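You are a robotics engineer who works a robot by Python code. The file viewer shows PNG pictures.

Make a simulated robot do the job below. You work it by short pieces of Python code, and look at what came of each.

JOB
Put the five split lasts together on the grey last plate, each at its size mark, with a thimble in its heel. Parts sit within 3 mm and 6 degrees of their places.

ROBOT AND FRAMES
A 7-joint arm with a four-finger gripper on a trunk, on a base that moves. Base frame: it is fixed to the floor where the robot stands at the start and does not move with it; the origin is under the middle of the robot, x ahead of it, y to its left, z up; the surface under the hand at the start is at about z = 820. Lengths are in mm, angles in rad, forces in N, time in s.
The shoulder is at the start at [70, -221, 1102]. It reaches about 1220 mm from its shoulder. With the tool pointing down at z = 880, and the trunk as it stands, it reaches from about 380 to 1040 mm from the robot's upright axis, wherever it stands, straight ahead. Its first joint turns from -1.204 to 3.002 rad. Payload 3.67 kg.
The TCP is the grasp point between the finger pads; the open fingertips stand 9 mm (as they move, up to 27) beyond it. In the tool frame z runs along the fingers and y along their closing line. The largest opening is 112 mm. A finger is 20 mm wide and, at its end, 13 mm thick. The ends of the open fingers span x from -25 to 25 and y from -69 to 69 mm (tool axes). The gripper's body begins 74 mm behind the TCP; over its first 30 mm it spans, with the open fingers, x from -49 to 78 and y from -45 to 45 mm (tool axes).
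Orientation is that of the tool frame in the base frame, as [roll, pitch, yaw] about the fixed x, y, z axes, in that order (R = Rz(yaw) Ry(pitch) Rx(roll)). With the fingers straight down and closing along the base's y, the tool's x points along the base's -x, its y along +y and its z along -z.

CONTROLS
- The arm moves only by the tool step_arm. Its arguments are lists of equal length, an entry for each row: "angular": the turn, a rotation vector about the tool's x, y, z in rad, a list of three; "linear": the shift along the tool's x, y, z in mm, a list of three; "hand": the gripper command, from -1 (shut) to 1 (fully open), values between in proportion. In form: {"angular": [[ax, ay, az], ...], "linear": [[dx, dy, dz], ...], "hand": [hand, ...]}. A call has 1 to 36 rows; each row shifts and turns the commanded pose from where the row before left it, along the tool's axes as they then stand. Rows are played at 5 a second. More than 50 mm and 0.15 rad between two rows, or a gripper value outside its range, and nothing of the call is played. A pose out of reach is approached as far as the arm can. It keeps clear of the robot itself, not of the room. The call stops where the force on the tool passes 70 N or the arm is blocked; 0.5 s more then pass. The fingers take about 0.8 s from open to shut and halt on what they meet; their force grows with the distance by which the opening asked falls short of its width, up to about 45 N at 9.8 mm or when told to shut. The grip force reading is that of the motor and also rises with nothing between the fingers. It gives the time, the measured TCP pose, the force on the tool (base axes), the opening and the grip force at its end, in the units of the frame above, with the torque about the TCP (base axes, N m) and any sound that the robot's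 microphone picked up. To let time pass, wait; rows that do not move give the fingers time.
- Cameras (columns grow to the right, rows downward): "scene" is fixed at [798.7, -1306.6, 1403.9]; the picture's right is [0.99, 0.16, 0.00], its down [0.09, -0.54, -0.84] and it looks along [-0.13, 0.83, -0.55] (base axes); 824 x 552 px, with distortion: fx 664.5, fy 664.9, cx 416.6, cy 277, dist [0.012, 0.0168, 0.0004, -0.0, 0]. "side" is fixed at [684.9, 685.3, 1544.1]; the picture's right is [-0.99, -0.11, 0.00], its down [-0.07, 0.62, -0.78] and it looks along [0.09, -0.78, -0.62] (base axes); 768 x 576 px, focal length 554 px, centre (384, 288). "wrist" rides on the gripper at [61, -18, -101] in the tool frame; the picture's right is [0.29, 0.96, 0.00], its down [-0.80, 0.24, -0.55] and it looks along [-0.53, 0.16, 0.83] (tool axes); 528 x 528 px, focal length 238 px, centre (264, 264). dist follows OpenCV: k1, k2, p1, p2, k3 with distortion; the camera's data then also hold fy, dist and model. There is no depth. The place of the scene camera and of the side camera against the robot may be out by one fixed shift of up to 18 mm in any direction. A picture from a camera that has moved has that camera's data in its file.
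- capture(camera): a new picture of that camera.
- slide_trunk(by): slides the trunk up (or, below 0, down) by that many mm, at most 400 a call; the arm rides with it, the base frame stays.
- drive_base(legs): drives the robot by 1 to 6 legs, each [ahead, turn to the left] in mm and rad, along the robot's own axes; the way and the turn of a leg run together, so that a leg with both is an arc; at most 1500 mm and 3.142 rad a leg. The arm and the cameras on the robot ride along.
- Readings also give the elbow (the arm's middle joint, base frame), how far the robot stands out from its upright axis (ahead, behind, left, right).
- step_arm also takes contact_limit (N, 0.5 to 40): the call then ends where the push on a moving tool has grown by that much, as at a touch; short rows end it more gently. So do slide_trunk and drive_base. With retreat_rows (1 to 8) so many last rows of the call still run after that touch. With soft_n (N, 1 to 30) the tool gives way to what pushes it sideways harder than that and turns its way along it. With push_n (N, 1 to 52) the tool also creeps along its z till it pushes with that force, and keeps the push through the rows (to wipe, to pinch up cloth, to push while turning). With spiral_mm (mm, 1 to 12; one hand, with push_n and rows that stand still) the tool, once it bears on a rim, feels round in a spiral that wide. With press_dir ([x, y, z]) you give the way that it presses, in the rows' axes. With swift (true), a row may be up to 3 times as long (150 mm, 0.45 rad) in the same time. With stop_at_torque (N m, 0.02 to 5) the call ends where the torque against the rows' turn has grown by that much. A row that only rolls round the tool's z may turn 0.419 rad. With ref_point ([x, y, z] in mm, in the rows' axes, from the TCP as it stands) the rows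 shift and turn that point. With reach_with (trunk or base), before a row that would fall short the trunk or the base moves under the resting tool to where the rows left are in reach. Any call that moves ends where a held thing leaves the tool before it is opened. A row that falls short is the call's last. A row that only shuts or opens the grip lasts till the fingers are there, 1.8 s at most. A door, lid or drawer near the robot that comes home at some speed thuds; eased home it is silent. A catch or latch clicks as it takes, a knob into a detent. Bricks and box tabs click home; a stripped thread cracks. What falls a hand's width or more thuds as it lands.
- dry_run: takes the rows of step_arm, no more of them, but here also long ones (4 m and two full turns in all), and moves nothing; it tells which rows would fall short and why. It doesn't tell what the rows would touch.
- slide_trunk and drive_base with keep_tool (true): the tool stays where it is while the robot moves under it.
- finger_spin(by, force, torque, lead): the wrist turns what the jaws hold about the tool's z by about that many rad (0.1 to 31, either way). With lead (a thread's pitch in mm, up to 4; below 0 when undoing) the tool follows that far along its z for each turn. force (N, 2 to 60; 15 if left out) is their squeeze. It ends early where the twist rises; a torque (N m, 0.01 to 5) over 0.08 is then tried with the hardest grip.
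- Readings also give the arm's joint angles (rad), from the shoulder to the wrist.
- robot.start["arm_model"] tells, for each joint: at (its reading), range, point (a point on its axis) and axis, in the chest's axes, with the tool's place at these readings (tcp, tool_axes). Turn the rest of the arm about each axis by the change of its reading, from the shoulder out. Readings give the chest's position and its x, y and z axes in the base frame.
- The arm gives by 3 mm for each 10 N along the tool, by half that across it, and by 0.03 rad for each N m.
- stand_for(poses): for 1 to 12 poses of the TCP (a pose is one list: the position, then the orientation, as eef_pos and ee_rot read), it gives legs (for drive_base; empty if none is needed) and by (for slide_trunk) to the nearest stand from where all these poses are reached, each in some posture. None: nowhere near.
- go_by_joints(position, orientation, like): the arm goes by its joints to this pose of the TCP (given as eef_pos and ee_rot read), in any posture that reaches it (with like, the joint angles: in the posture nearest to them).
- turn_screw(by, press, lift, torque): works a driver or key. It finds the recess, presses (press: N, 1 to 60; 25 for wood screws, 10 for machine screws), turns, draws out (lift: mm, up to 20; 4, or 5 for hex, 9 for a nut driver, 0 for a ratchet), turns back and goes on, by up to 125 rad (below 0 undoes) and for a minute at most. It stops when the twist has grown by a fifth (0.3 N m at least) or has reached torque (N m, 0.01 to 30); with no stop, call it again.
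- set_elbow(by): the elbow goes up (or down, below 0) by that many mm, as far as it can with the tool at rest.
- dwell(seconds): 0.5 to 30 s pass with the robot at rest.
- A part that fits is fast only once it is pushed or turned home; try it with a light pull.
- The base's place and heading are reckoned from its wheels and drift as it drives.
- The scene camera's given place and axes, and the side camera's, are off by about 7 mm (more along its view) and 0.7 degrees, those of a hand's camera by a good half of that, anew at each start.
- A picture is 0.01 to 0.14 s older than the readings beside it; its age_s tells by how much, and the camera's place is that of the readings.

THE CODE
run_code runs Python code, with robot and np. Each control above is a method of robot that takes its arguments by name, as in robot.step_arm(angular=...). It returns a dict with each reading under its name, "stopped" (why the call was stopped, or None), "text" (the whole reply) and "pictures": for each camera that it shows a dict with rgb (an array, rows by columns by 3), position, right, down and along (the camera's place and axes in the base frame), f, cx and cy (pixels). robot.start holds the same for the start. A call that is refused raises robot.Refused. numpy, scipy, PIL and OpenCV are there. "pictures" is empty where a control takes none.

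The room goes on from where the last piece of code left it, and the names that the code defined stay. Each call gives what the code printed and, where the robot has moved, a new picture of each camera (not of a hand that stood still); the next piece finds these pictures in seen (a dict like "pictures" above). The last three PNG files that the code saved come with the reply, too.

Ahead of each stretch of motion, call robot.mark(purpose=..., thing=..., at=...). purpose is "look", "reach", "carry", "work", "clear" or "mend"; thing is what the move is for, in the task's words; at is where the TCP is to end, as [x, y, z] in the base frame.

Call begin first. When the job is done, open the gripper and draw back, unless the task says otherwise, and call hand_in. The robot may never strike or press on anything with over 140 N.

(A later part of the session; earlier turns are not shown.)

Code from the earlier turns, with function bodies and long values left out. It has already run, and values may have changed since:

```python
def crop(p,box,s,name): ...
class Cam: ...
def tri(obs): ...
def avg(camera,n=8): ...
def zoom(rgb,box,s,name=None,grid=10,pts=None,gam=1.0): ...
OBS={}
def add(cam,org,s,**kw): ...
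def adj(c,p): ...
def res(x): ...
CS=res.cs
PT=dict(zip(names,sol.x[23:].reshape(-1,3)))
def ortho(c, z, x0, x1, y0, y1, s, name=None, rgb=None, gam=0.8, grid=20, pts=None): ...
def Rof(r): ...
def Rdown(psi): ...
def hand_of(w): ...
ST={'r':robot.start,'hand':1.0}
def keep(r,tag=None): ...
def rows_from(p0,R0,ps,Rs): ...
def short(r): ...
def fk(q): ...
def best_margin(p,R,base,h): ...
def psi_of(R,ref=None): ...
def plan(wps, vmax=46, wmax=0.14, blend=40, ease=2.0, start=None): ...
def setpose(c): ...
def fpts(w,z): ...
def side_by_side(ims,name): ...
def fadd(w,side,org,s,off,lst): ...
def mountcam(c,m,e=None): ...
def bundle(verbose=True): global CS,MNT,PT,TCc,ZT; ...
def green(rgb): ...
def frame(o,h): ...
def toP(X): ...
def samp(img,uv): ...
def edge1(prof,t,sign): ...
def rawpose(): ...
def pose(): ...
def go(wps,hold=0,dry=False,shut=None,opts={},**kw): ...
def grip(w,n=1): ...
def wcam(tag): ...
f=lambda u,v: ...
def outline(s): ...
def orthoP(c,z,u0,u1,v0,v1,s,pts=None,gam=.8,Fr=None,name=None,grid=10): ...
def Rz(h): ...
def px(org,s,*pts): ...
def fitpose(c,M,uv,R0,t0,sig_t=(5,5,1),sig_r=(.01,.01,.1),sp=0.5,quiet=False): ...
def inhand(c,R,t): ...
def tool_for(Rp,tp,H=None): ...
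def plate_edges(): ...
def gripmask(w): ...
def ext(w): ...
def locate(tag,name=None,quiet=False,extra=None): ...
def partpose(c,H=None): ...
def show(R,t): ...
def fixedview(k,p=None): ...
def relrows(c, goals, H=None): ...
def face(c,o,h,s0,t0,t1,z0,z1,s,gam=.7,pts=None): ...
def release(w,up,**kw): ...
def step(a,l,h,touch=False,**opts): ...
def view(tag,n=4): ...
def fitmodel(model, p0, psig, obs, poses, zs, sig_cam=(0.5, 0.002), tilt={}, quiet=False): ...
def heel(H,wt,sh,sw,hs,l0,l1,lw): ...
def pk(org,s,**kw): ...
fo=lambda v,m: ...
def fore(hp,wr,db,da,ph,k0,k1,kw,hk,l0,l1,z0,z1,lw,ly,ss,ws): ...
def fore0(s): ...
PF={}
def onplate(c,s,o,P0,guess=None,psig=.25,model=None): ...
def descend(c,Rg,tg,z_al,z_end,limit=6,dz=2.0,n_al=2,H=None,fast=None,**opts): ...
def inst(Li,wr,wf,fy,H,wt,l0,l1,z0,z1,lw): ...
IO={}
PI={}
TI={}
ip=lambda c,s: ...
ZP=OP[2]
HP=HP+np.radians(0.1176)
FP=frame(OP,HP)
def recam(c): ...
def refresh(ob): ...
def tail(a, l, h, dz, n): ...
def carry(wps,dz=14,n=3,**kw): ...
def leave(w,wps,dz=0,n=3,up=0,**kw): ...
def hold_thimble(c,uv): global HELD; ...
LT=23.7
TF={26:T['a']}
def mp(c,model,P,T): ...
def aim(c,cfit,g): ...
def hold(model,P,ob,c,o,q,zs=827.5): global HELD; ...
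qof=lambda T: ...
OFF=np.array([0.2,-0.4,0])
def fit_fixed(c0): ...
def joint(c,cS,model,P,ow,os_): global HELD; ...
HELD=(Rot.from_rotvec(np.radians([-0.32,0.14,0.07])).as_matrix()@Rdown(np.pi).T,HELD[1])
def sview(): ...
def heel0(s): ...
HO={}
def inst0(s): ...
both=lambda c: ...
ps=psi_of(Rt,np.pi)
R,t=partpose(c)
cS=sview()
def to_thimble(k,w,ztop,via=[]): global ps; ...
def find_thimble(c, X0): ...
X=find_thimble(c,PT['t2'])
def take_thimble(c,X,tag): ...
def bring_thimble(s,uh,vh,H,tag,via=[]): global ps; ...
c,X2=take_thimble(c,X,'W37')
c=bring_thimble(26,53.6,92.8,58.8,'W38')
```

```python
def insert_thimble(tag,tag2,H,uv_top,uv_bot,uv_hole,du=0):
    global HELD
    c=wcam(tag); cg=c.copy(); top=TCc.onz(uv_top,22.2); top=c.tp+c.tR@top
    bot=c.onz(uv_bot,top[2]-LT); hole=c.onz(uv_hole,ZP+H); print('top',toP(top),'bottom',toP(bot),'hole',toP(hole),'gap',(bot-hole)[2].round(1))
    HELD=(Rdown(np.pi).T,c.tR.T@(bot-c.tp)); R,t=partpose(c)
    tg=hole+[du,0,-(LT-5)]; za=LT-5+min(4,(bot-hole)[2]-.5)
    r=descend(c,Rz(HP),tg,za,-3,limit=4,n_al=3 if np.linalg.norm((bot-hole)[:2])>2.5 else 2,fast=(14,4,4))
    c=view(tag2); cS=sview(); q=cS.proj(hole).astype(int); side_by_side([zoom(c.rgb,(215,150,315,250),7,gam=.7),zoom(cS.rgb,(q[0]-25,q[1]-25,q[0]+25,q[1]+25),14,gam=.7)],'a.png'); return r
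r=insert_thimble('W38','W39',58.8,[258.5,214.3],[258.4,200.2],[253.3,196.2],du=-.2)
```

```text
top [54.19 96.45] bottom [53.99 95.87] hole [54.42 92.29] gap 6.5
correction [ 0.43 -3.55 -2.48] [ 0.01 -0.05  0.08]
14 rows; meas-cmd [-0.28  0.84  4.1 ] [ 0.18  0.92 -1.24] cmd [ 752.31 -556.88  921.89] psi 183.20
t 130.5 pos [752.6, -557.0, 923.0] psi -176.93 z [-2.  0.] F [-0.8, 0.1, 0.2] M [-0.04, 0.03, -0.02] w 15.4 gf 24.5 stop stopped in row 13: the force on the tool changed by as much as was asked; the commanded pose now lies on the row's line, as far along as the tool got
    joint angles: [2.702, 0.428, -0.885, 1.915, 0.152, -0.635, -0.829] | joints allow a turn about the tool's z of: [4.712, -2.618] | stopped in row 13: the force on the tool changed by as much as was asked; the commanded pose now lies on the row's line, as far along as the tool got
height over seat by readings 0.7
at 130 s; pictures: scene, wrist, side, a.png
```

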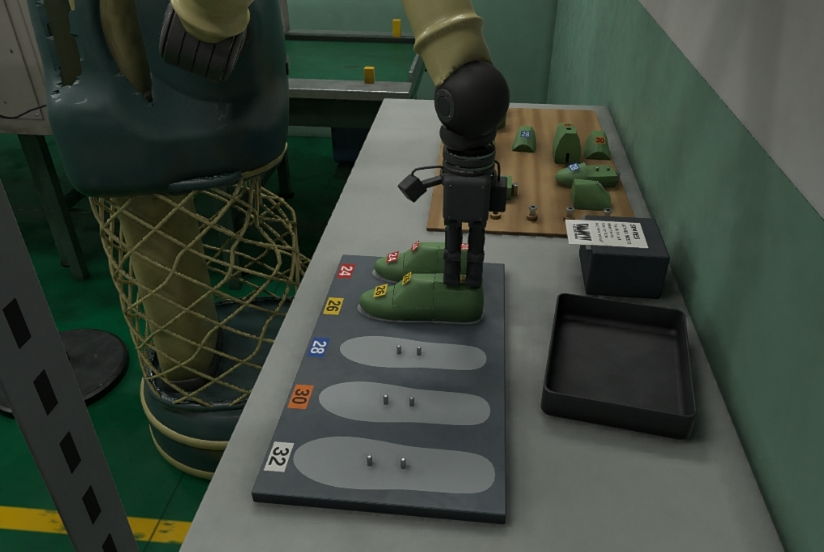

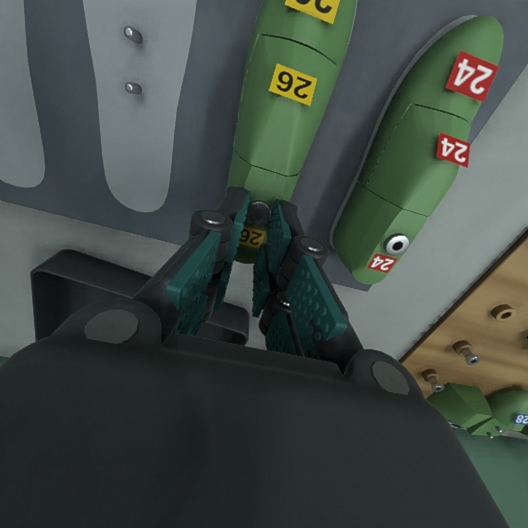

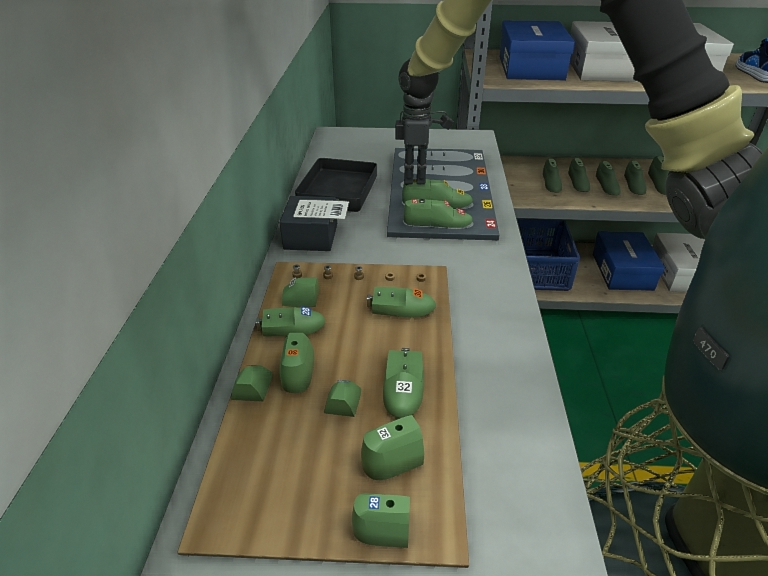

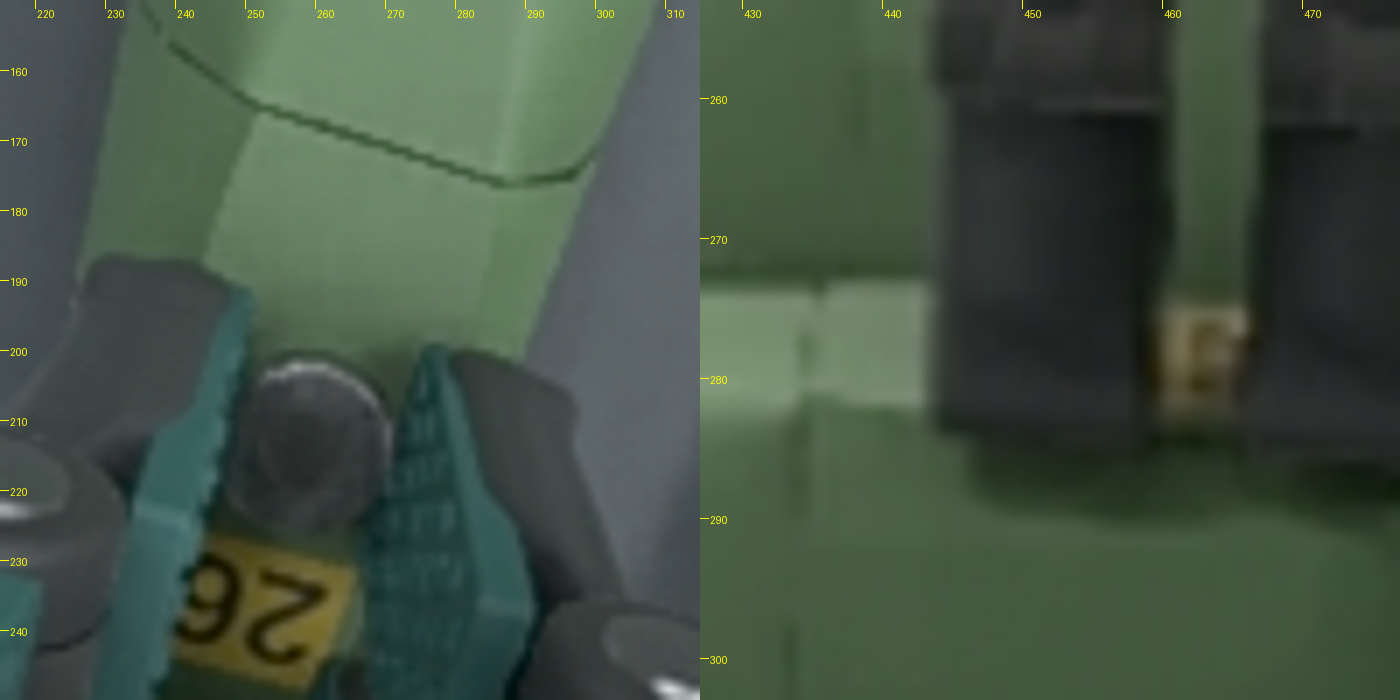

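```python
import inspect
names=['view','wcam','locate','sview','zoom','side_by_side','orthoP','pk','fo','fitmodel','fore','fore0','heel','heel0','inst','inst0','mp','ip','qof','aim','frame','psi_of','Rz','Rdown','pose','go','leave','carry','hold','tool_for','partpose','show','onplate','joint','descend','to_thimble','find_thimble','take_thimble','hold_thimble','bring_thimble','insert_thimble','hand_of','FP','toP']
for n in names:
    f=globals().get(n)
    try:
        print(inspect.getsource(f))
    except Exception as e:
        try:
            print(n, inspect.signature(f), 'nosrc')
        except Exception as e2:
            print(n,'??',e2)
print(ST)
print(pose())
```

```text
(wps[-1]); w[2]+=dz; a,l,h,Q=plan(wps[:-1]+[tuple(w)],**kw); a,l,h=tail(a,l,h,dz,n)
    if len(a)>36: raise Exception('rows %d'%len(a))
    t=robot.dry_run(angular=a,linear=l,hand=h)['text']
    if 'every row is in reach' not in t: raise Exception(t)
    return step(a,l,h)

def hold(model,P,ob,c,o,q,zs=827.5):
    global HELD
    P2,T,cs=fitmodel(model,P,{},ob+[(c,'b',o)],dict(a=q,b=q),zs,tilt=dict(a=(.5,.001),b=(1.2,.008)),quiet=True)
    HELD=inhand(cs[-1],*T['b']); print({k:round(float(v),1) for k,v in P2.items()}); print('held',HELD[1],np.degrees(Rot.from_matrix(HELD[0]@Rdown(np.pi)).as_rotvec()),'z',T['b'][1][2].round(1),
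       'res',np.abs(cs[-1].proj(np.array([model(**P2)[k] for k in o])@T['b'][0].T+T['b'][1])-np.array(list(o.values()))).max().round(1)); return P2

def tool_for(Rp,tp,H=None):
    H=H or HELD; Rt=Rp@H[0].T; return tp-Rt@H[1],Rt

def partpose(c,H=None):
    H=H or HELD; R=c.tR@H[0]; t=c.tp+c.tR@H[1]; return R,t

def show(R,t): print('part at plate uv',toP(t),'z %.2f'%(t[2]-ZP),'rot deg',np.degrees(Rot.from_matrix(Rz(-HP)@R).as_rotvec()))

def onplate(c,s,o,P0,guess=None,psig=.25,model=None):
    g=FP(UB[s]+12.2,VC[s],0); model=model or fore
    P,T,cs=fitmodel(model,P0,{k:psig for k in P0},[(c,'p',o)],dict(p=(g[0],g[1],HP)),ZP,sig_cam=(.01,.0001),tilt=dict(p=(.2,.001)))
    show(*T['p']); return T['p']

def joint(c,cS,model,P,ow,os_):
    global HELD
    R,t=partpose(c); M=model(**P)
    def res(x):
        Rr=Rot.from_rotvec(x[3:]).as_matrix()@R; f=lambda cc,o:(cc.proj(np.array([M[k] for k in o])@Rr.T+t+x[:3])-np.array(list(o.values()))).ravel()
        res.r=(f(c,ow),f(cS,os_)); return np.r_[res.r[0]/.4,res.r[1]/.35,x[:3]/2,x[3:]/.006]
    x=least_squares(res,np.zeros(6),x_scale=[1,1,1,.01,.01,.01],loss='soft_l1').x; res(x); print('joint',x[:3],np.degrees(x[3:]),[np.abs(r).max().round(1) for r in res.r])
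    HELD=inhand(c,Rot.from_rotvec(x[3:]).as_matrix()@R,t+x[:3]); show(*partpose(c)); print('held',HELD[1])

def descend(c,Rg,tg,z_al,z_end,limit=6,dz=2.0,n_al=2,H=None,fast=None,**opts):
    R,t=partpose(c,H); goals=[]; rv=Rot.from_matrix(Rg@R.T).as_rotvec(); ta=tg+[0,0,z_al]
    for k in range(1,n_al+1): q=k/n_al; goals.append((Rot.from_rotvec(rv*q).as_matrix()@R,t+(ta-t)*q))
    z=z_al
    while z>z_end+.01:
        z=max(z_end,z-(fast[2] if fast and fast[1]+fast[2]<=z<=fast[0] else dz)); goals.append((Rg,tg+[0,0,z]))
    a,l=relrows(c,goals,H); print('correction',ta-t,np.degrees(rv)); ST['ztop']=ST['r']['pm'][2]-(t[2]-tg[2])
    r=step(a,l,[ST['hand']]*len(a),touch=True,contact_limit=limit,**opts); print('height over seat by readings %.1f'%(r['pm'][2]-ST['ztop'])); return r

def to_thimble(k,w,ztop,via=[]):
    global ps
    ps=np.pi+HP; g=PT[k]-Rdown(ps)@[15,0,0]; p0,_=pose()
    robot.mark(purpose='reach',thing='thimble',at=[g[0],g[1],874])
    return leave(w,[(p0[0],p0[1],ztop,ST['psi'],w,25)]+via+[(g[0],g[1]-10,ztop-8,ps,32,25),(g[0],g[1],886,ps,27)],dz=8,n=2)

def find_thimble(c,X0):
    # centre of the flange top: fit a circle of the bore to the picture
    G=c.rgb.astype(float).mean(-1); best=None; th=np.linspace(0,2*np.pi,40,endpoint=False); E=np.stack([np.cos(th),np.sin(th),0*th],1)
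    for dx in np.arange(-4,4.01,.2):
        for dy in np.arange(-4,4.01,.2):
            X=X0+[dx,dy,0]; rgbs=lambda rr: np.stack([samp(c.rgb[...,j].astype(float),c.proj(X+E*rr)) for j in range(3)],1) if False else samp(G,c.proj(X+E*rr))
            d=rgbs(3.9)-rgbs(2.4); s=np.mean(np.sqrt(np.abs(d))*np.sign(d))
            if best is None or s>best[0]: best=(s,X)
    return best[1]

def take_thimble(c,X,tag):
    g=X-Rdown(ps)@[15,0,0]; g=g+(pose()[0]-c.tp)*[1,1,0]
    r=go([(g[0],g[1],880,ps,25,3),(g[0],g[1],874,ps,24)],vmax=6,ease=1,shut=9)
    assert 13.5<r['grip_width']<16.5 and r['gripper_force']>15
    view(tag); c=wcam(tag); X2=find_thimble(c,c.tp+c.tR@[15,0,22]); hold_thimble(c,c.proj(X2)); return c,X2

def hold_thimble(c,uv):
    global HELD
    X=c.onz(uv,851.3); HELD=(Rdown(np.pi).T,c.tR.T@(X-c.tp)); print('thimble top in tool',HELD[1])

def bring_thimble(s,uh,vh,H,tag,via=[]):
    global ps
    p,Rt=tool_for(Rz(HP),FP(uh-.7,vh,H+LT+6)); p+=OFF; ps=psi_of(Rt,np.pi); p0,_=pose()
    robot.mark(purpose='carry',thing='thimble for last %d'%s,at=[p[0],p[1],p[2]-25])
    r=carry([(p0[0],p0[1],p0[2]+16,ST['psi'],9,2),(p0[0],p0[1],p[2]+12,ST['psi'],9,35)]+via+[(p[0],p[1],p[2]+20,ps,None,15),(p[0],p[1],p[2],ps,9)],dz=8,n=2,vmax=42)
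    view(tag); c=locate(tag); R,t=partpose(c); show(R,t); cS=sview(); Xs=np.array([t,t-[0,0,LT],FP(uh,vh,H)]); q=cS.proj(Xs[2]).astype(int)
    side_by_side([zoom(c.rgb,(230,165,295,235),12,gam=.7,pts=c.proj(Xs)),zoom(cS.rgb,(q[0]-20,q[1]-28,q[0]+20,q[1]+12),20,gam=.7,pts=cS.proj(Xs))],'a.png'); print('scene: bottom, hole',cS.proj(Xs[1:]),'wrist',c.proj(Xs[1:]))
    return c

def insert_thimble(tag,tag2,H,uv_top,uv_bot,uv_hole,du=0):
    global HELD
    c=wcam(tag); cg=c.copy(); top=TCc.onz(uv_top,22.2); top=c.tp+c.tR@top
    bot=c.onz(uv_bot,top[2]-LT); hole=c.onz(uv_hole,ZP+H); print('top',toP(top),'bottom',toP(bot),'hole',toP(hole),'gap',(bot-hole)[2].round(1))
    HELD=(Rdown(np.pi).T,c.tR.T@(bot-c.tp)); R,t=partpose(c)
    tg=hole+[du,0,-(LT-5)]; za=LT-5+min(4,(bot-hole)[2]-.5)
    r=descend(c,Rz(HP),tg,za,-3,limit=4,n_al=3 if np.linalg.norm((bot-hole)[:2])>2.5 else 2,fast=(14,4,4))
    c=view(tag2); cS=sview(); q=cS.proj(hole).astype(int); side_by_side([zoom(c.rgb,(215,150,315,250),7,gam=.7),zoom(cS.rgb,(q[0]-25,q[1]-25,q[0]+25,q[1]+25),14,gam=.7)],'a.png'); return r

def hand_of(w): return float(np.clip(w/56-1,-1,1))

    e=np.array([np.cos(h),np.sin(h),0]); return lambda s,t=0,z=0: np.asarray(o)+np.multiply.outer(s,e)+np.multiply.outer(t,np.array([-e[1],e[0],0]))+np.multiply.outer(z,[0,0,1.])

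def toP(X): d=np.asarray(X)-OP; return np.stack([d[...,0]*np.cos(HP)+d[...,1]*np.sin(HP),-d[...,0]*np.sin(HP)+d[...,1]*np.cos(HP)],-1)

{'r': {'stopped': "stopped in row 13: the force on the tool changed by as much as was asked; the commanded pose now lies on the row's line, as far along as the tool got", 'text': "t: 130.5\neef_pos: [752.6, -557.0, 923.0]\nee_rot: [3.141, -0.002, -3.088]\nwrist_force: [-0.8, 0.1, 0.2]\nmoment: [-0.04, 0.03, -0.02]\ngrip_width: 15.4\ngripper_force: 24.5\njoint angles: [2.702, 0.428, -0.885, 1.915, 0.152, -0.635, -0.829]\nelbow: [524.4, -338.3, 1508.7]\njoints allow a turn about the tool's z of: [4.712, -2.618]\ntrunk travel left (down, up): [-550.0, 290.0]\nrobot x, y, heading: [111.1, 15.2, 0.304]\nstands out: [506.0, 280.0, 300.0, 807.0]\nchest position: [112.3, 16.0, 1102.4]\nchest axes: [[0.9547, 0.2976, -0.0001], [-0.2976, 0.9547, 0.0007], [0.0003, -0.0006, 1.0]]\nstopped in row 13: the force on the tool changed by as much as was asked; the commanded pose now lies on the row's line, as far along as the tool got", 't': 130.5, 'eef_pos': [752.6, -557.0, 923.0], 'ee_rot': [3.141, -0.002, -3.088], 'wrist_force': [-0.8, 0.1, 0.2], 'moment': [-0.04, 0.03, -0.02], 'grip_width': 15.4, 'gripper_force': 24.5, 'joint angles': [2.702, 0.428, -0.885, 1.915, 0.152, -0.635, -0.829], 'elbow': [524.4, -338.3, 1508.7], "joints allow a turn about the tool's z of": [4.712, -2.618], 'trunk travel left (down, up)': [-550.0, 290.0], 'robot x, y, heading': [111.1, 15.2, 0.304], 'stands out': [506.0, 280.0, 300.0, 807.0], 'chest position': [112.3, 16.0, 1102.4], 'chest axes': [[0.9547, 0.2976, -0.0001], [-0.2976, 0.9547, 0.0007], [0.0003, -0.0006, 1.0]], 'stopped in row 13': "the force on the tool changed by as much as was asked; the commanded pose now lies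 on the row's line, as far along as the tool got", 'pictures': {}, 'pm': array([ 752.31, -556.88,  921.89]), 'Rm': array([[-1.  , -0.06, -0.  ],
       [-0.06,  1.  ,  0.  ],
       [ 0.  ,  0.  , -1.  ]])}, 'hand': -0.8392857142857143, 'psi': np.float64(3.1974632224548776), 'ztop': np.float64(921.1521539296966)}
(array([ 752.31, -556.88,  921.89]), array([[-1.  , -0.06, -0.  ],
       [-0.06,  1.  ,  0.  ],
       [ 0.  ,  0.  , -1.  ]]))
at 130 s; pictures: none, as the robot has not moved
```

```python
r1=lambda d:{k:round(float(v),1) for k,v in d.items()}
for nm in ['PF','PHs','PI']:
    for s,P in globals()[nm].items(): print(nm,s,r1(P))
for nm in ['TF','TH_','TI']:
    for s,T in globals()[nm].items():
        try: print(nm,s,np.round(qof(T),2))
        except Exception as e: print(nm,s,type(T))
for k,v in OBS.items():
    if any(x in k for x in ['28','30','32']): print(k,v)
print(list(CS.keys()))
print({k:np.round(v,1).tolist() for k,v in PT.items() if any(x in k for x in ['28','30','32','t'])})
print(HO.keys(),IO.keys())
```

```text
PF 26 {'hp': 23.4, 'wr': 23.3, 'db': 11.0, 'da': 29.0, 'ph': 7.4, 'k0': 6.8, 'k1': 11.9, 'kw': 6.5, 'hk': 19.7, 'l0': 83.8, 'l1': 66.7, 'z0': 28.0, 'z1': 33.8, 'lw': 12.4, 'ly': 0.2, 'ss': 55.6, 'ws': 23.2}
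PF 24 {'hp': 21.9, 'wr': 21.7, 'db': 11.7, 'da': 25.3, 'ph': 7.5, 'k0': 7.0, 'k1': 11.5, 'kw': 6.5, 'hk': 20.0, 'l0': 77.9, 'l1': 61.3, 'z0': 27.3, 'z1': 34.4, 'lw': 12.0, 'ly': -0.3, 'ss': 50.5, 'ws': 22.0}
PHs 24 {'H': 55.7, 'wt': 8.9, 'sh': 20.0, 'sw': 3.8, 'hs': 21.0, 'l0': 31.6, 'l1': 44.0, 'lw': 8.4}
PHs 26 {'H': 58.8, 'wt': 9.8, 'sh': 21.0, 'sw': 3.6, 'hs': 22.7, 'l0': 34.5, 'l1': 47.5, 'lw': 8.6}
PI 24 {'Li': 50.7, 'wr': 21.7, 'wf': 21.1, 'fy': 0.9, 'H': 32.2, 'wt': 9.7, 'l0': 41.2, 'l1': 30.2, 'z0': 24.7, 'z1': 34.6, 'lw': 9.8}
PI 26 {'Li': 55.1, 'wr': 23.0, 'wf': 22.6, 'fy': 0.7, 'H': 34.2, 'wt': 10.3, 'l0': 44.1, 'l1': 32.0, 'z0': 26.0, 'z1': 34.8, 'lw': 10.2}
PI 32 {'Li': 66.9, 'wr': 27.2, 'wf': 26.7, 'fy': 1.6, 'H': 42.4, 'wt': 11.3, 'l0': 52.0, 'l1': 41.0, 'z0': 33.6, 'z1': 43.6, 'lw': 9.9}
TF 26 [831.15 159.64  -3.07]
TH_ 26 [809.53  -5.56  -0.94]
TI 24 [719.52 -87.88  -2.65]
TI 26 [ 858.23 -156.82    1.94]
TI 32 [ 918.06 -164.74   -3.05]
p28a {'S': array([399.  , 352.86]), 'D': array([443.3, 185.4])}
p28b {'S': array([419.14, 354.14]), 'D': array([433.4, 185.2])}
c32t {'S': array([251.8, 492.2]), 'D': array([482.5, 150.1])}
c32h {'S': array([505.2, 514.4]), 'D': array([395.3, 147.9])}
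p30a {'S': array([385.8, 403.2]), 'D': array([443.8, 169.6])}
p30b {'S': array([411.8, 405. ]), 'D': array([432.5, 169.4])}
p32a {'S': array([369.6, 464.2]), 'D': array([444. , 155.3])}
p32b {'S': array([403.2, 467. ]), 'D': array([431.7, 155.2])}
l30a {'S': array([295.6, 384.2]), 'D': array([486. , 174.4])}
l30b {'S': array([314. , 385.2]), 'D': array([477.3, 174.1])}
l30c {'S': array([306. , 409.2]), 'D': array([476.5, 167.1])}
l30d {'S': array([287.4, 408. ]), 'D': array([484.9, 167.4])}
l32a {'S': array([274.4, 441.4]), 'D': array([483.1, 159.7])}
l32b {'S': array([294.2, 443. ]), 'D': array([474.6, 159.4])}
l32c {'S': array([284.4, 472.2]), 'D': array([473.9, 153. ])}
l32d {'S': array([263.8, 470.4]), 'D': array([482.2, 153.3])}
f30a {'S': array([491.86, 177.71]), 'D': array([392.57, 293.29]), 'W1': array([338.83, 212.17])}
f30b {'S': array([506.  , 178.43]), 'D': array([379.14, 292.43]), 'W1': array([327.83, 225.  ]), 'W14': array([386.57, 255.43]), 'W11': array([512.  , 373.83])}
f28a {'S': array([597.43, 167.57]), 'D': array([280.43, 314.29])}
f28b {'S': array([608.43, 167.57]), 'D': array([268.43, 315.14])}
f30l {'S': array([511.57, 176.14]), 'D': array([372.43, 304.  ]), 'W1': array([334.5, 235.5]), 'W14': array([376.14, 215.  ])}
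f30r {'S': array([511.57, 188.  ]), 'D': array([374.43, 286.71]), 'W1': array([310.  , 220.67]), 'W14': array([414.29, 261.14]), 'W11': array([479.5, 368.5])}
f28r {'S': array([617., 176.]), 'D': array([263.14, 309.43])}
h28 {'S': array([488.12,  87.12]), 'D': array([390. , 503.6])}
h32 {'S': array([484.5 ,  98.12]), 'D': array([398.86, 427.71]), 'W1': array([500.33, 302.33])}
h30 {'S': array([568.62, 128.75]), 'D': array([294.29, 343.14]), 'W2': array([210.4, 221.2])}
f32a {'S': array([479.75, 137.88]), 'D': array([405.  , 365.43]), 'W1': array([434., 252.]), 'W14': array([72.14, 97.57])}
f32b {'S': array([479.25, 143.25]), 'D': array([405.43, 352.86]), 'W1': array([423.  , 244.33]), 'W14': array([131.  , 144.86])}
i28fr {'W2': array([296., 104.])}
i28fl {'W2': array([269.14, 152.86])}
i28tr {'W2': array([346.43, 159.57]), 'D': array([344.71, 400.  ])}
i28tl {'W2': array([331.  , 181.71]), 'D': array([330.57, 398.57])}
f32l {'W14': array([182.57, 114.71]), 'D': array([389.14, 350.14]), 'S': array([493.25, 149.  ])}
f32r {'W14': array([133.57, 193.14]), 'D': array([422.  , 351.57]), 'S': array([465.25, 148.5 ])}
['S', 'D', 'W0', 'W1', 'W2', 'W3', 'W4', 'W6', 'W9', 'W10', 'W11', 'W14']
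{'c24t': [547.0, -428.1, 835.1], 'p28a': [681.2, -654.8, 835.1], 'p28b': [707.4, -653.1, 835.1], 'c32t': [572.8, -895.5, 835.1], 'c32h': [829.9, -880.7, 835.1], 'p30a': [682.5, -748.1, 835.1], 'p30b': [713.5, -746.1, 835.1], 'p32a': [683.8, -841.0, 835.1], 'p32b': [719.9, -838.9, 835.1], 'l30a': [566.9, -733.5, 835.1], 'l30b': [589.8, -731.8, 835.1], 'l30c': [592.2, -772.9, 835.1], 'l30d': [570.0, -774.4, 835.1], 'l32a': [572.5, -826.3, 835.1], 'l32b': [595.1, -825.2, 835.1], 'l32c': [597.5, -865.8, 835.1], 'l32d': [575.1, -866.9, 835.1], 't1': [716.0, -250.3, 851.2], 't2': [780.9, -246.2, 850.9], 't3': [845.5, -242.1, 851.1], 't4': [910.3, -237.9, 851.1], 't5': [974.9, -233.9, 851.3], 'f30a': [766.7, -153.2, 861.1], 'f30b': [792.5, -153.1, 861.4], 'f28a': [965.5, -71.7, 859.7], 'f28b': [986.8, -67.4, 859.4], 'f30l': [802.8, -126.0, 854.1], 'f30r': [804.8, -178.4, 854.3], 'f28r': [1003.1, -89.2, 852.9], 'h28': [725.5, 298.9, 890.3], 'h32': [724.4, 189.5, 898.9], 'h30': [909.8, 35.8, 894.9], 'f32a': [727.7, 35.9, 863.3], 'f32b': [729.1, 6.0, 862.9], 'i28tr': [813.4, 120.5, 865.2], 'i28tl': [835.4, 120.0, 865.1], 'f32l': [758.5, -4.0, 856.4], 'f32r': [701.9, -6.8, 855.4]}
dict_keys([26]) dict_keys([24, 26, 32])
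at 130 s; pictures: none, as the robot has not moved
```

```python
cS=sview(); cD=CS['D'].copy(); cD.rgb=avg('side')['rgb']
zoom(cS.rgb,(200,50,700,552),2,'a.png',grid=50,gam=.85)
zoom(cD.rgb,(180,100,560,560),2.5,'b.png',grid=50,gam=.85)
side_by_side([zoom(CS['S'].rgb,(545,140,635,200),8,gam=.8),zoom(CS['D'].rgb,(245,285,335,345),8,gam=.8)],'c.png')
```

```text
at 130 s; pictures: a.png, b.png, c.png
```

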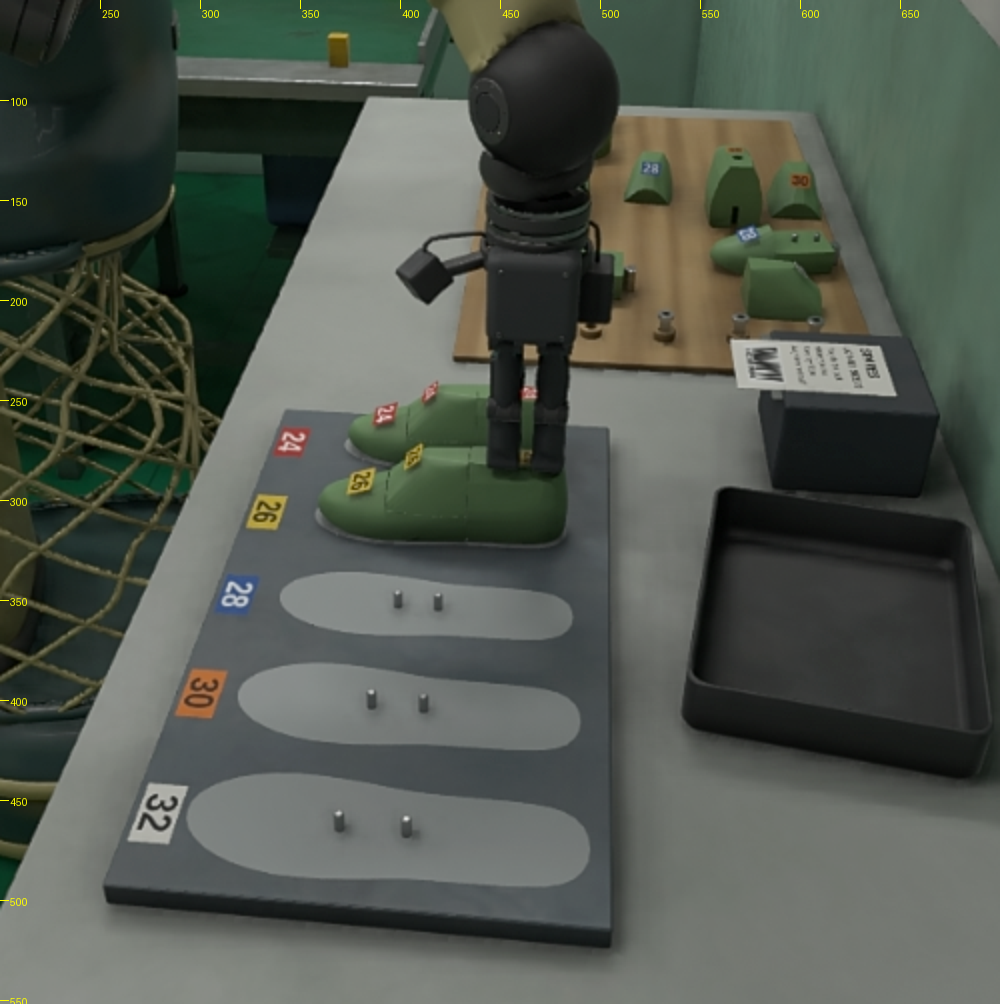

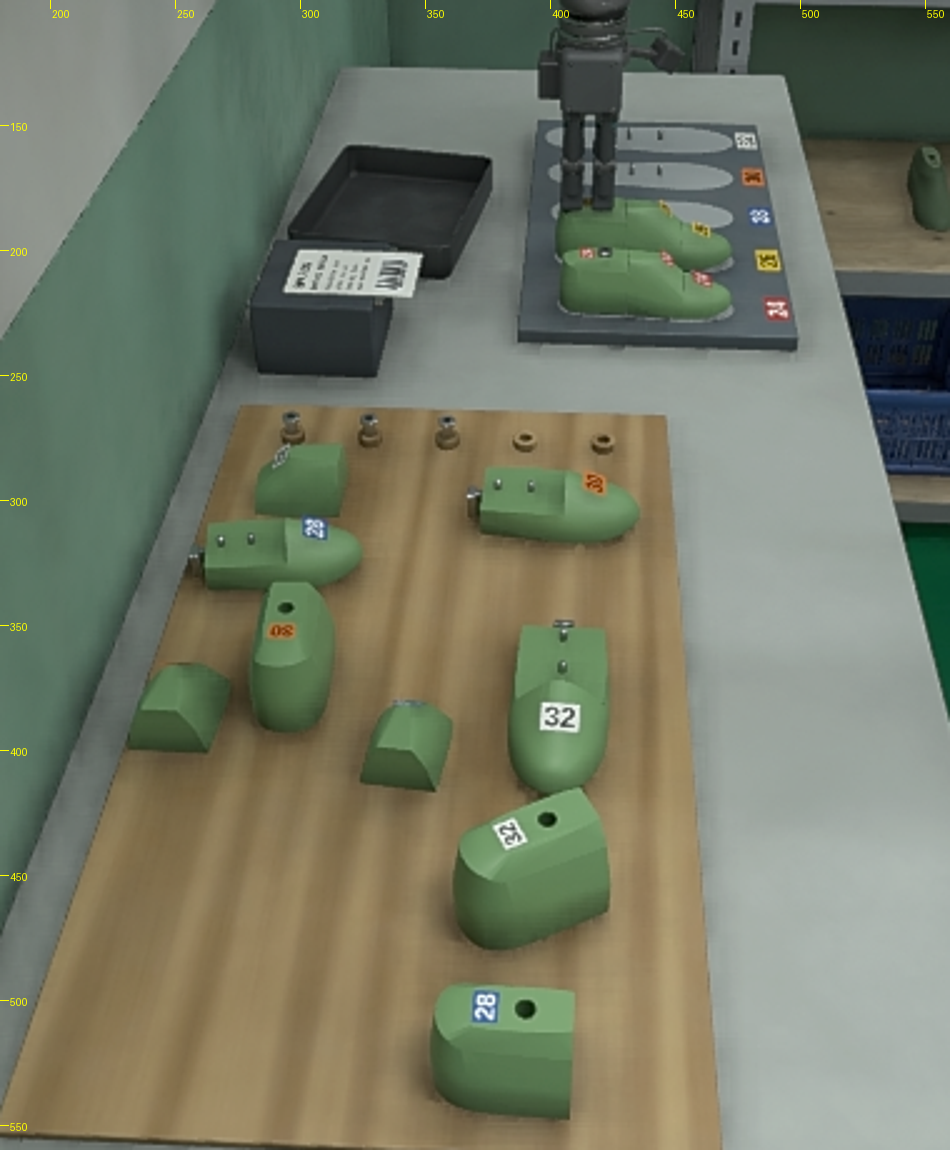

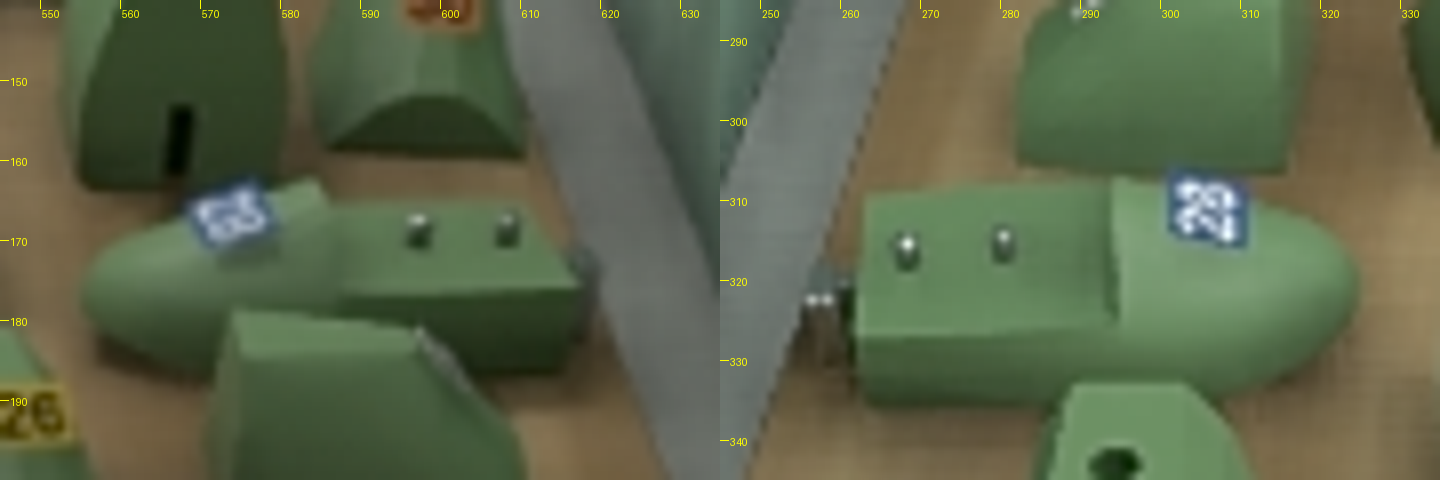

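```python
oS=pk((545,140),8,pa=(418,221),pb=(507,221),r=(578,288),l=(528,204))
oD=pk((245,285),8,r=(145,198),l=(138,335),pb=(187,242),pa=(283,235))
oW=pk((0,0),4,r=(45,838),l=(73,1057),pb=(100,998),pa=(235,1043))
c32=wcam('W32'); print(c32.tp)
FO={28:[(CS['S'],'a',oS),(CS['D'],'a',oD),(c32,'a',oW)]}
P=fore0(28); P['hp']=25.0; P['wr']=24.8
PF[28],T,cs=fitmodel(fore,P,dict(hp=.5,wr=.5,db=.3,da=.3,ph=.3),FO[28],dict(a=(998,-65,np.radians(11))),827.5,tilt=dict(a=(.5,.001))); TF[28]=T['a']
zoom(cs[2].rgb,(0,140,260,330),5,'a.png',pts=np.vstack([mp(cs[2],fore,PF[28],TF[28]),ip(cs[2],32)]),gam=.8)
# clearance
R,t=TF[28]; Mi=np.array(list(inst(**PI[32]).values()))@TI[32][0].T+TI[32][1]
print(dict(zip(inst(**PI[32]),np.round((Mi-t)@R,1).tolist())))
```

```text
[ 869.09 -183.21  900.78]
{'hp': 25.08, 'wr': 24.57, 'db': 11.35, 'da': 33.21, 'ph': 7.03, 'k0': 7.0, 'k1': 11.5, 'kw': 6.5, 'hk': 23.04, 'l0': 88.55, 'l1': 71.55, 'z0': 31.79, 'z1': 39.16, 'lw': 12.0, 'ly': 0.0, 'ss': 58.17, 'ws': 25.34}
a [997.99 -64.94 827.58] heading 12.43 tilt [-0.  0.]
  view 0 shift [-0.02  0.02  0.05] max res 1.2 {'l': [-1.2, 0.0]}
  view 1 shift [ 0.07 -0.04  0.09] max res 0.5 {}
  view 2 shift [-0.06  0.02 -0.24] max res 0.5 {}
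{'rr': [-96.0, -53.3, 0.1], 'rl': [-103.0, -107.2, 0.1], 'fr': [-30.0, -64.1, 0.1], 'fl': [-36.9, -116.9, 0.1], 'tr': [-98.1, -69.1, 42.6], 'tl': [-101.0, -91.5, 42.6], 'a': [-46.6, -77.2, 33.7], 'b': [-49.2, -96.8, 33.7], 'c': [-60.1, -95.4, 43.7], 'd': [-57.6, -75.7, 43.7]}
at 130 s; pictures: a.png
```

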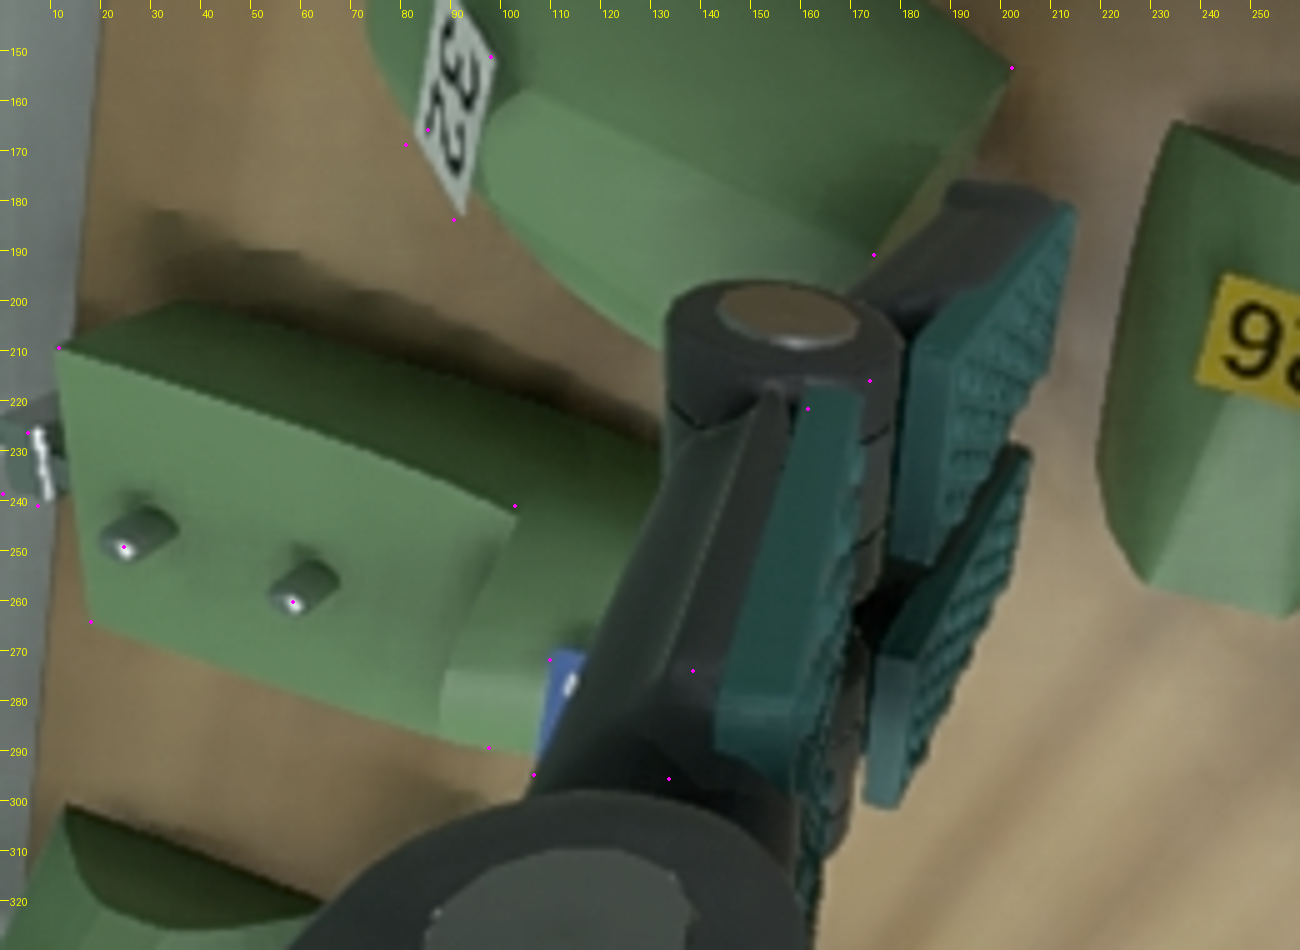

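```python
s=28; R,t=TF[s]; g=t+R@[-50.7,.6,0]; ps=psi_of(R)+np.pi; p0,_=pose()
robot.mark(purpose='reach',thing='forepart 28',at=[g[0],g[1],857.5])
r=leave(28,[(p0[0],p0[1],962,ST['psi'],28,25),(g[0]-12,g[1]-30,955,ps,66,30),(g[0],g[1],908,ps,66)],dz=10,n=2)
view('W40'); c=wcam('W40'); zoom(c.rgb,(130,60,400,330),5,'a.png',pts=mp(c,fore,PF[28],TF[28]),gam=.8)
cS=sview(); zoom(cS.rgb,(350,230,510,335),8,'b.png',gam=.75)
```

```text
18 rows; meas-cmd [-2.11  0.18  0.21] [2.8  3.45 2.97] cmd [947.5  -75.2  908.08] psi 192.50
t 134.7 pos [946.0, -74.5, 908.1] psi -167.36 z [-4.  3.] F [0.5, 0.0, -0.7] M [-0.02, 0.03, 0.04] w 65.1 gf 0.0 stop None
    joint angles: [2.388, -0.093, -0.316, 1.716, 0.415, -0.761, -0.401] | joints allow a turn about the tool's z of: [1.396, -3.665]
at 135 s; pictures: scene, wrist, side, a.png, b.png
```

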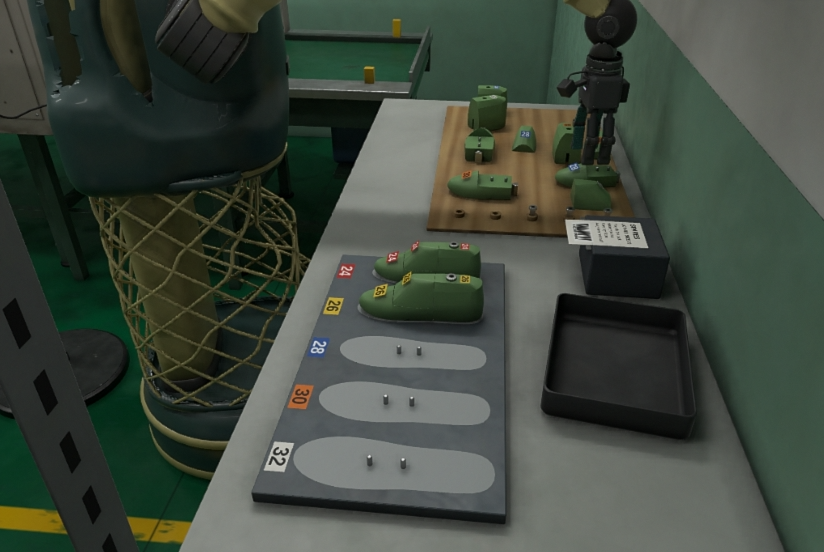

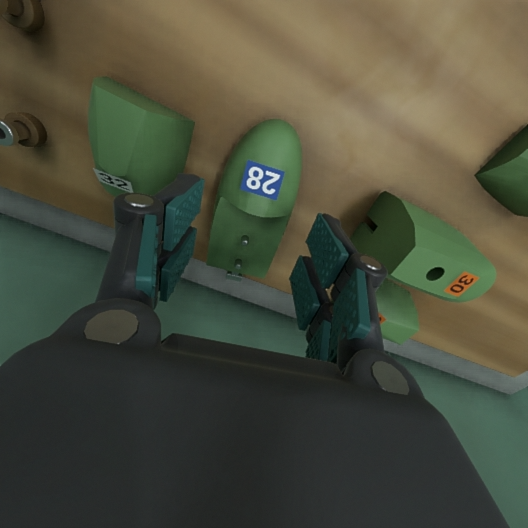

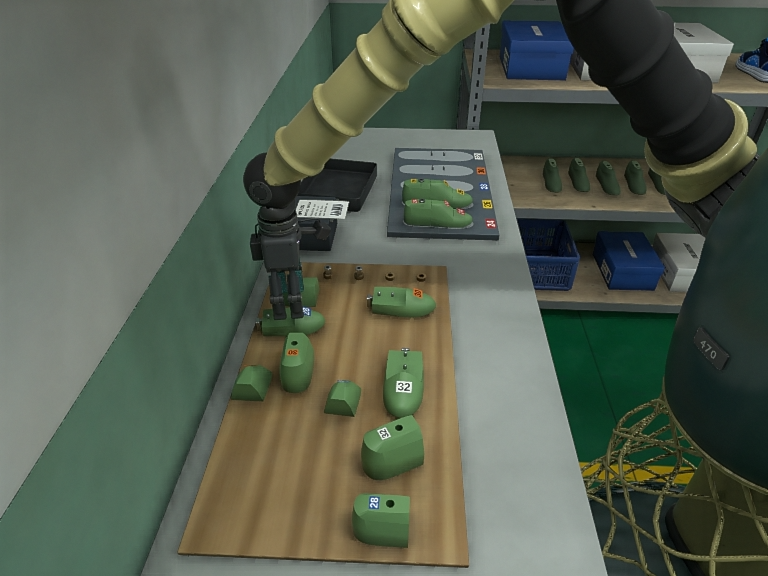

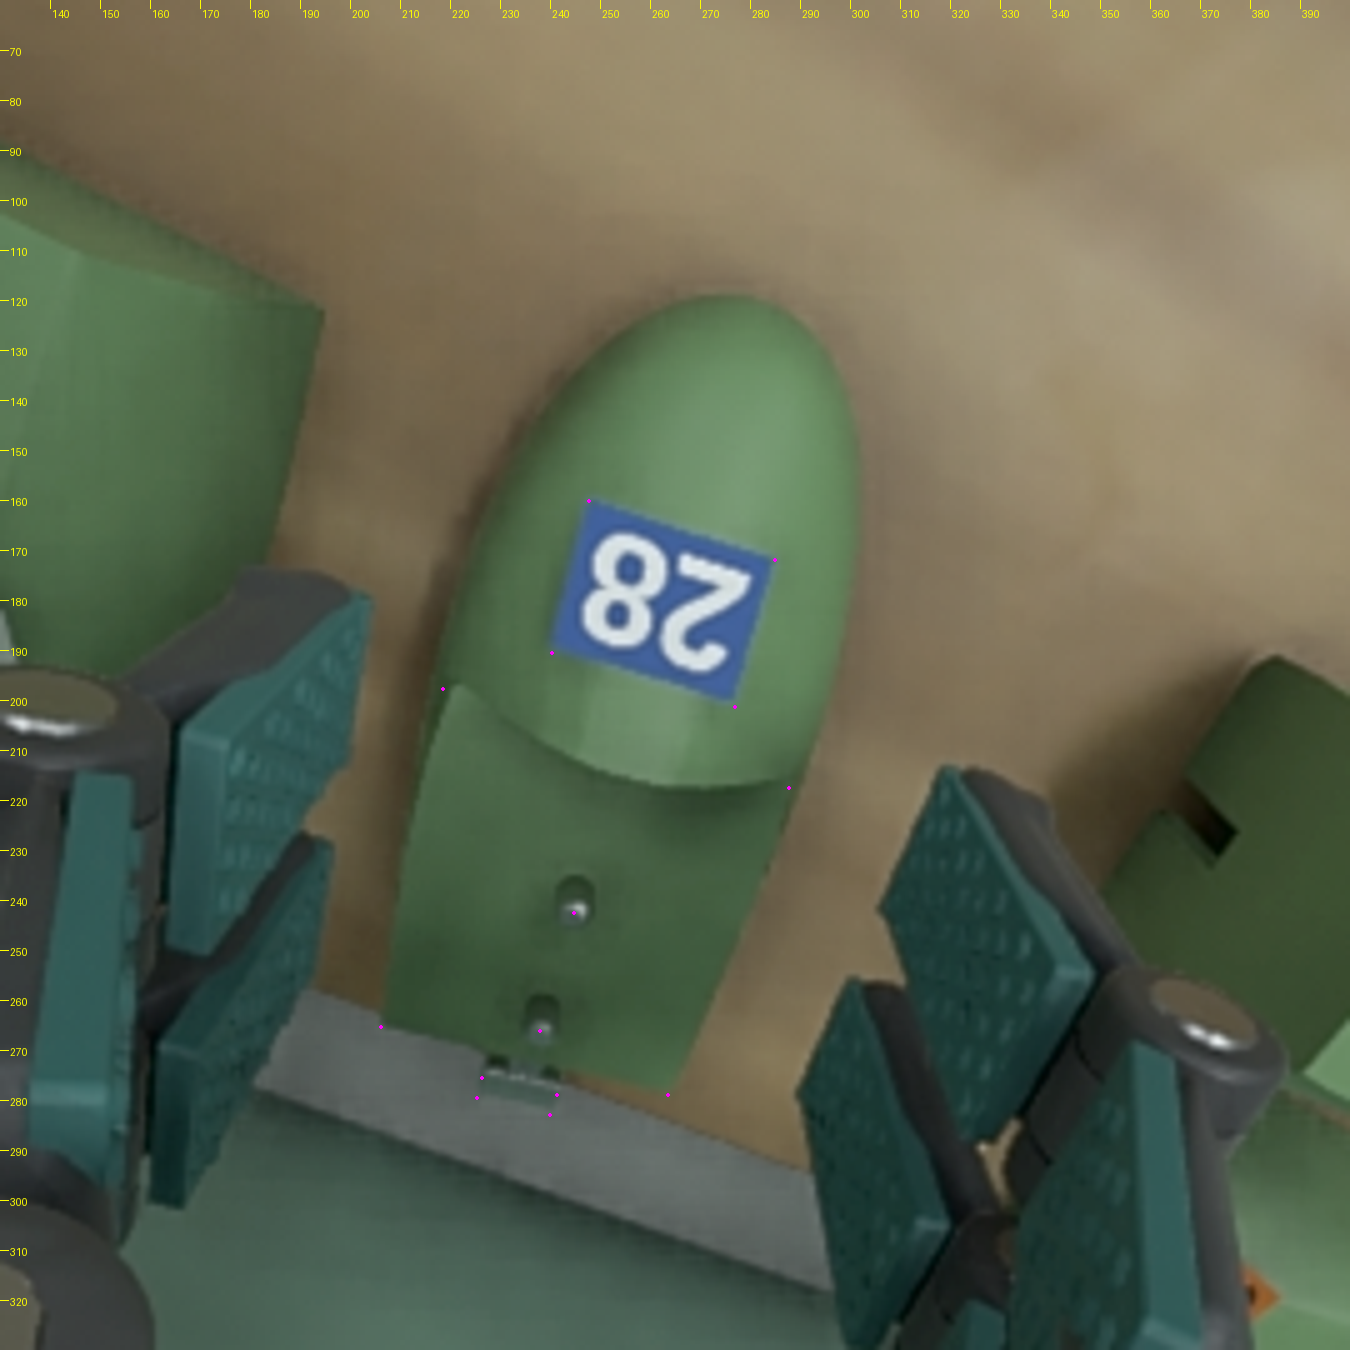

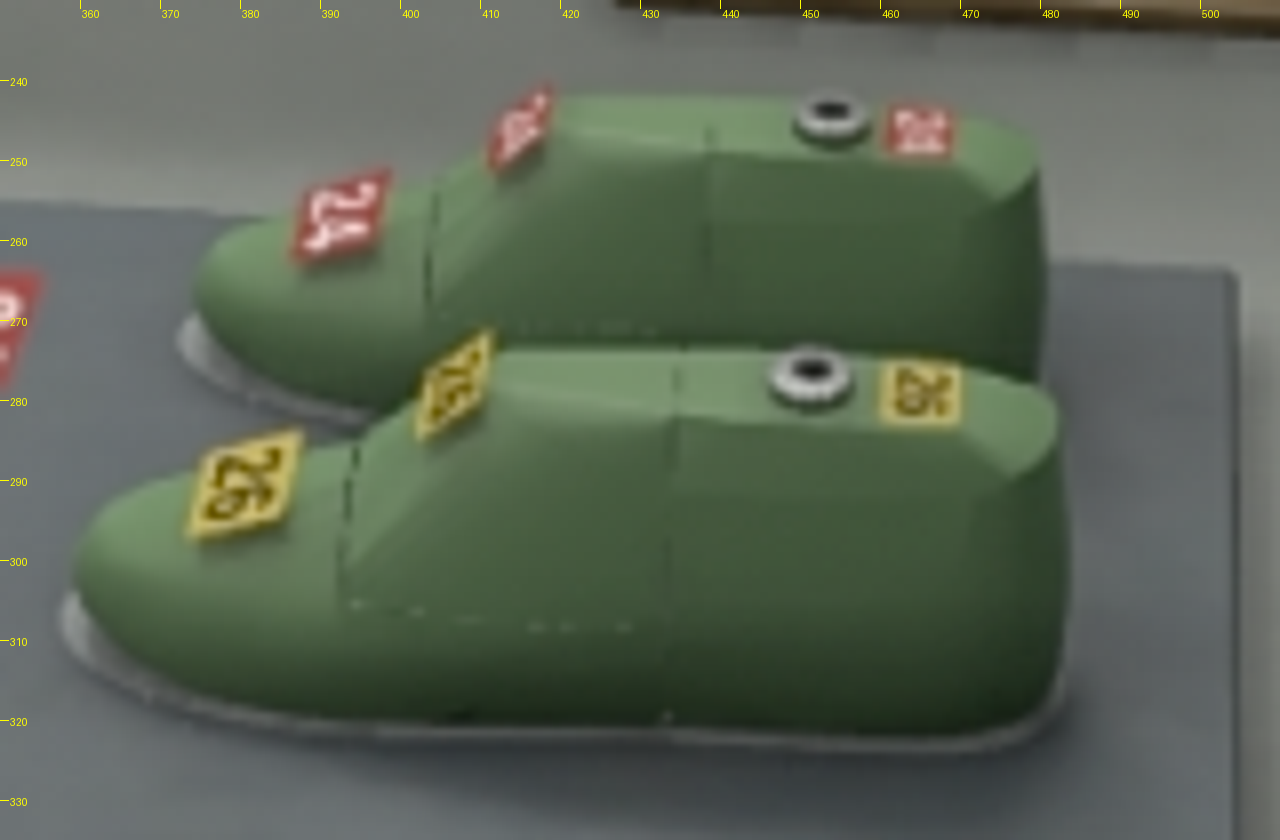

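```python
o=pk((130,60),5,r=(383,1027),l=(668,1090),pb=(541,1030),pa=(574,912),a=(589,499),b=(776,558),c=(733,703),d=(551,650),k1r=(479,1093),k1l=(553,1108))
FO[28].append((c,'a',o))
PF[28],T,cs=fitmodel(fore,PF[28],dict(hp=.5,wr=.5,db=.3,da=.3,ph=.3,k1=.3,kw=.2,hk=2,lw=.3,ly=.5,z0=1,z1=1),FO[28],dict(a=qof(TF[28])),827.5,tilt=dict(a=(.5,.001))); TF[28]=T['a']
R,t=TF[28]; g=aim(c,cs[-1],t+R@[-50.7,.6,0]); ps=psi_of(R)+np.pi; print(g,np.degrees(ps))
# pin picks for heel 30 from this view, for later
zoom(c.rgb,(340,170,528,350),6,'b.png',gam=.8)
r=go([(g[0],g[1],893,ps,66,5),(g[0],g[1],857.5,ps,66)],vmax=10,ease=1,shut=0,opts=dict(contact_limit=6))
view('W41'); c=wcam('W41'); zoom(c.rgb,(150,40,390,300),5,'a.png',pts=mp(c,fore,PF[28],TF[28]),gam=.8)
```

```text
{'hp': 25.16, 'wr': 24.42, 'db': 11.44, 'da': 33.31, 'ph': 6.99, 'k0': 7.0, 'k1': 11.46, 'kw': 6.53, 'hk': 21.67, 'l0': 88.77, 'l1': 71.69, 'z0': 32.22, 'z1': 38.66, 'lw': 11.98, 'ly': -0.03, 'ss': 58.17, 'ws': 25.34}
a [998.01 -64.86 827.49] heading 12.60 tilt [-0.  0.]
  view 0 shift [-0.04  0.02  0.04] max res 1.1 {'l': [-1.1, 0.0]}
  view 1 shift [ 0.05 -0.01  0.05] max res 0.5 {}
  view 2 shift [-0.08  0.04 -0.27] max res 0.4 {}
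  view 3 shift [ 0.06 -0.05  0.17] max res 0.8 {}
[948.34 -75.28 827.49] 192.59534098011198
8 rows; meas-cmd [ 0.95 -1.33  0.87] [-2.14 -3.54  0.77] cmd [948.72 -75.81 857.85] psi 192.61
t 138.2 pos [948.8, -75.9, 859.0] psi -167.25 z [ 3. -2.] F [-0.9, -1.3, -0.1] M [-0.05, 0.04, 0.01] w 58.4 gf 44.6 stop None
    joint angles: [2.323, -0.072, -0.295, 1.714, 0.421, -0.679, -0.405] | joints allow a turn about the tool's z of: [1.92, -3.665]
at 138 s; pictures: scene, wrist, side, b.png, a.png
```

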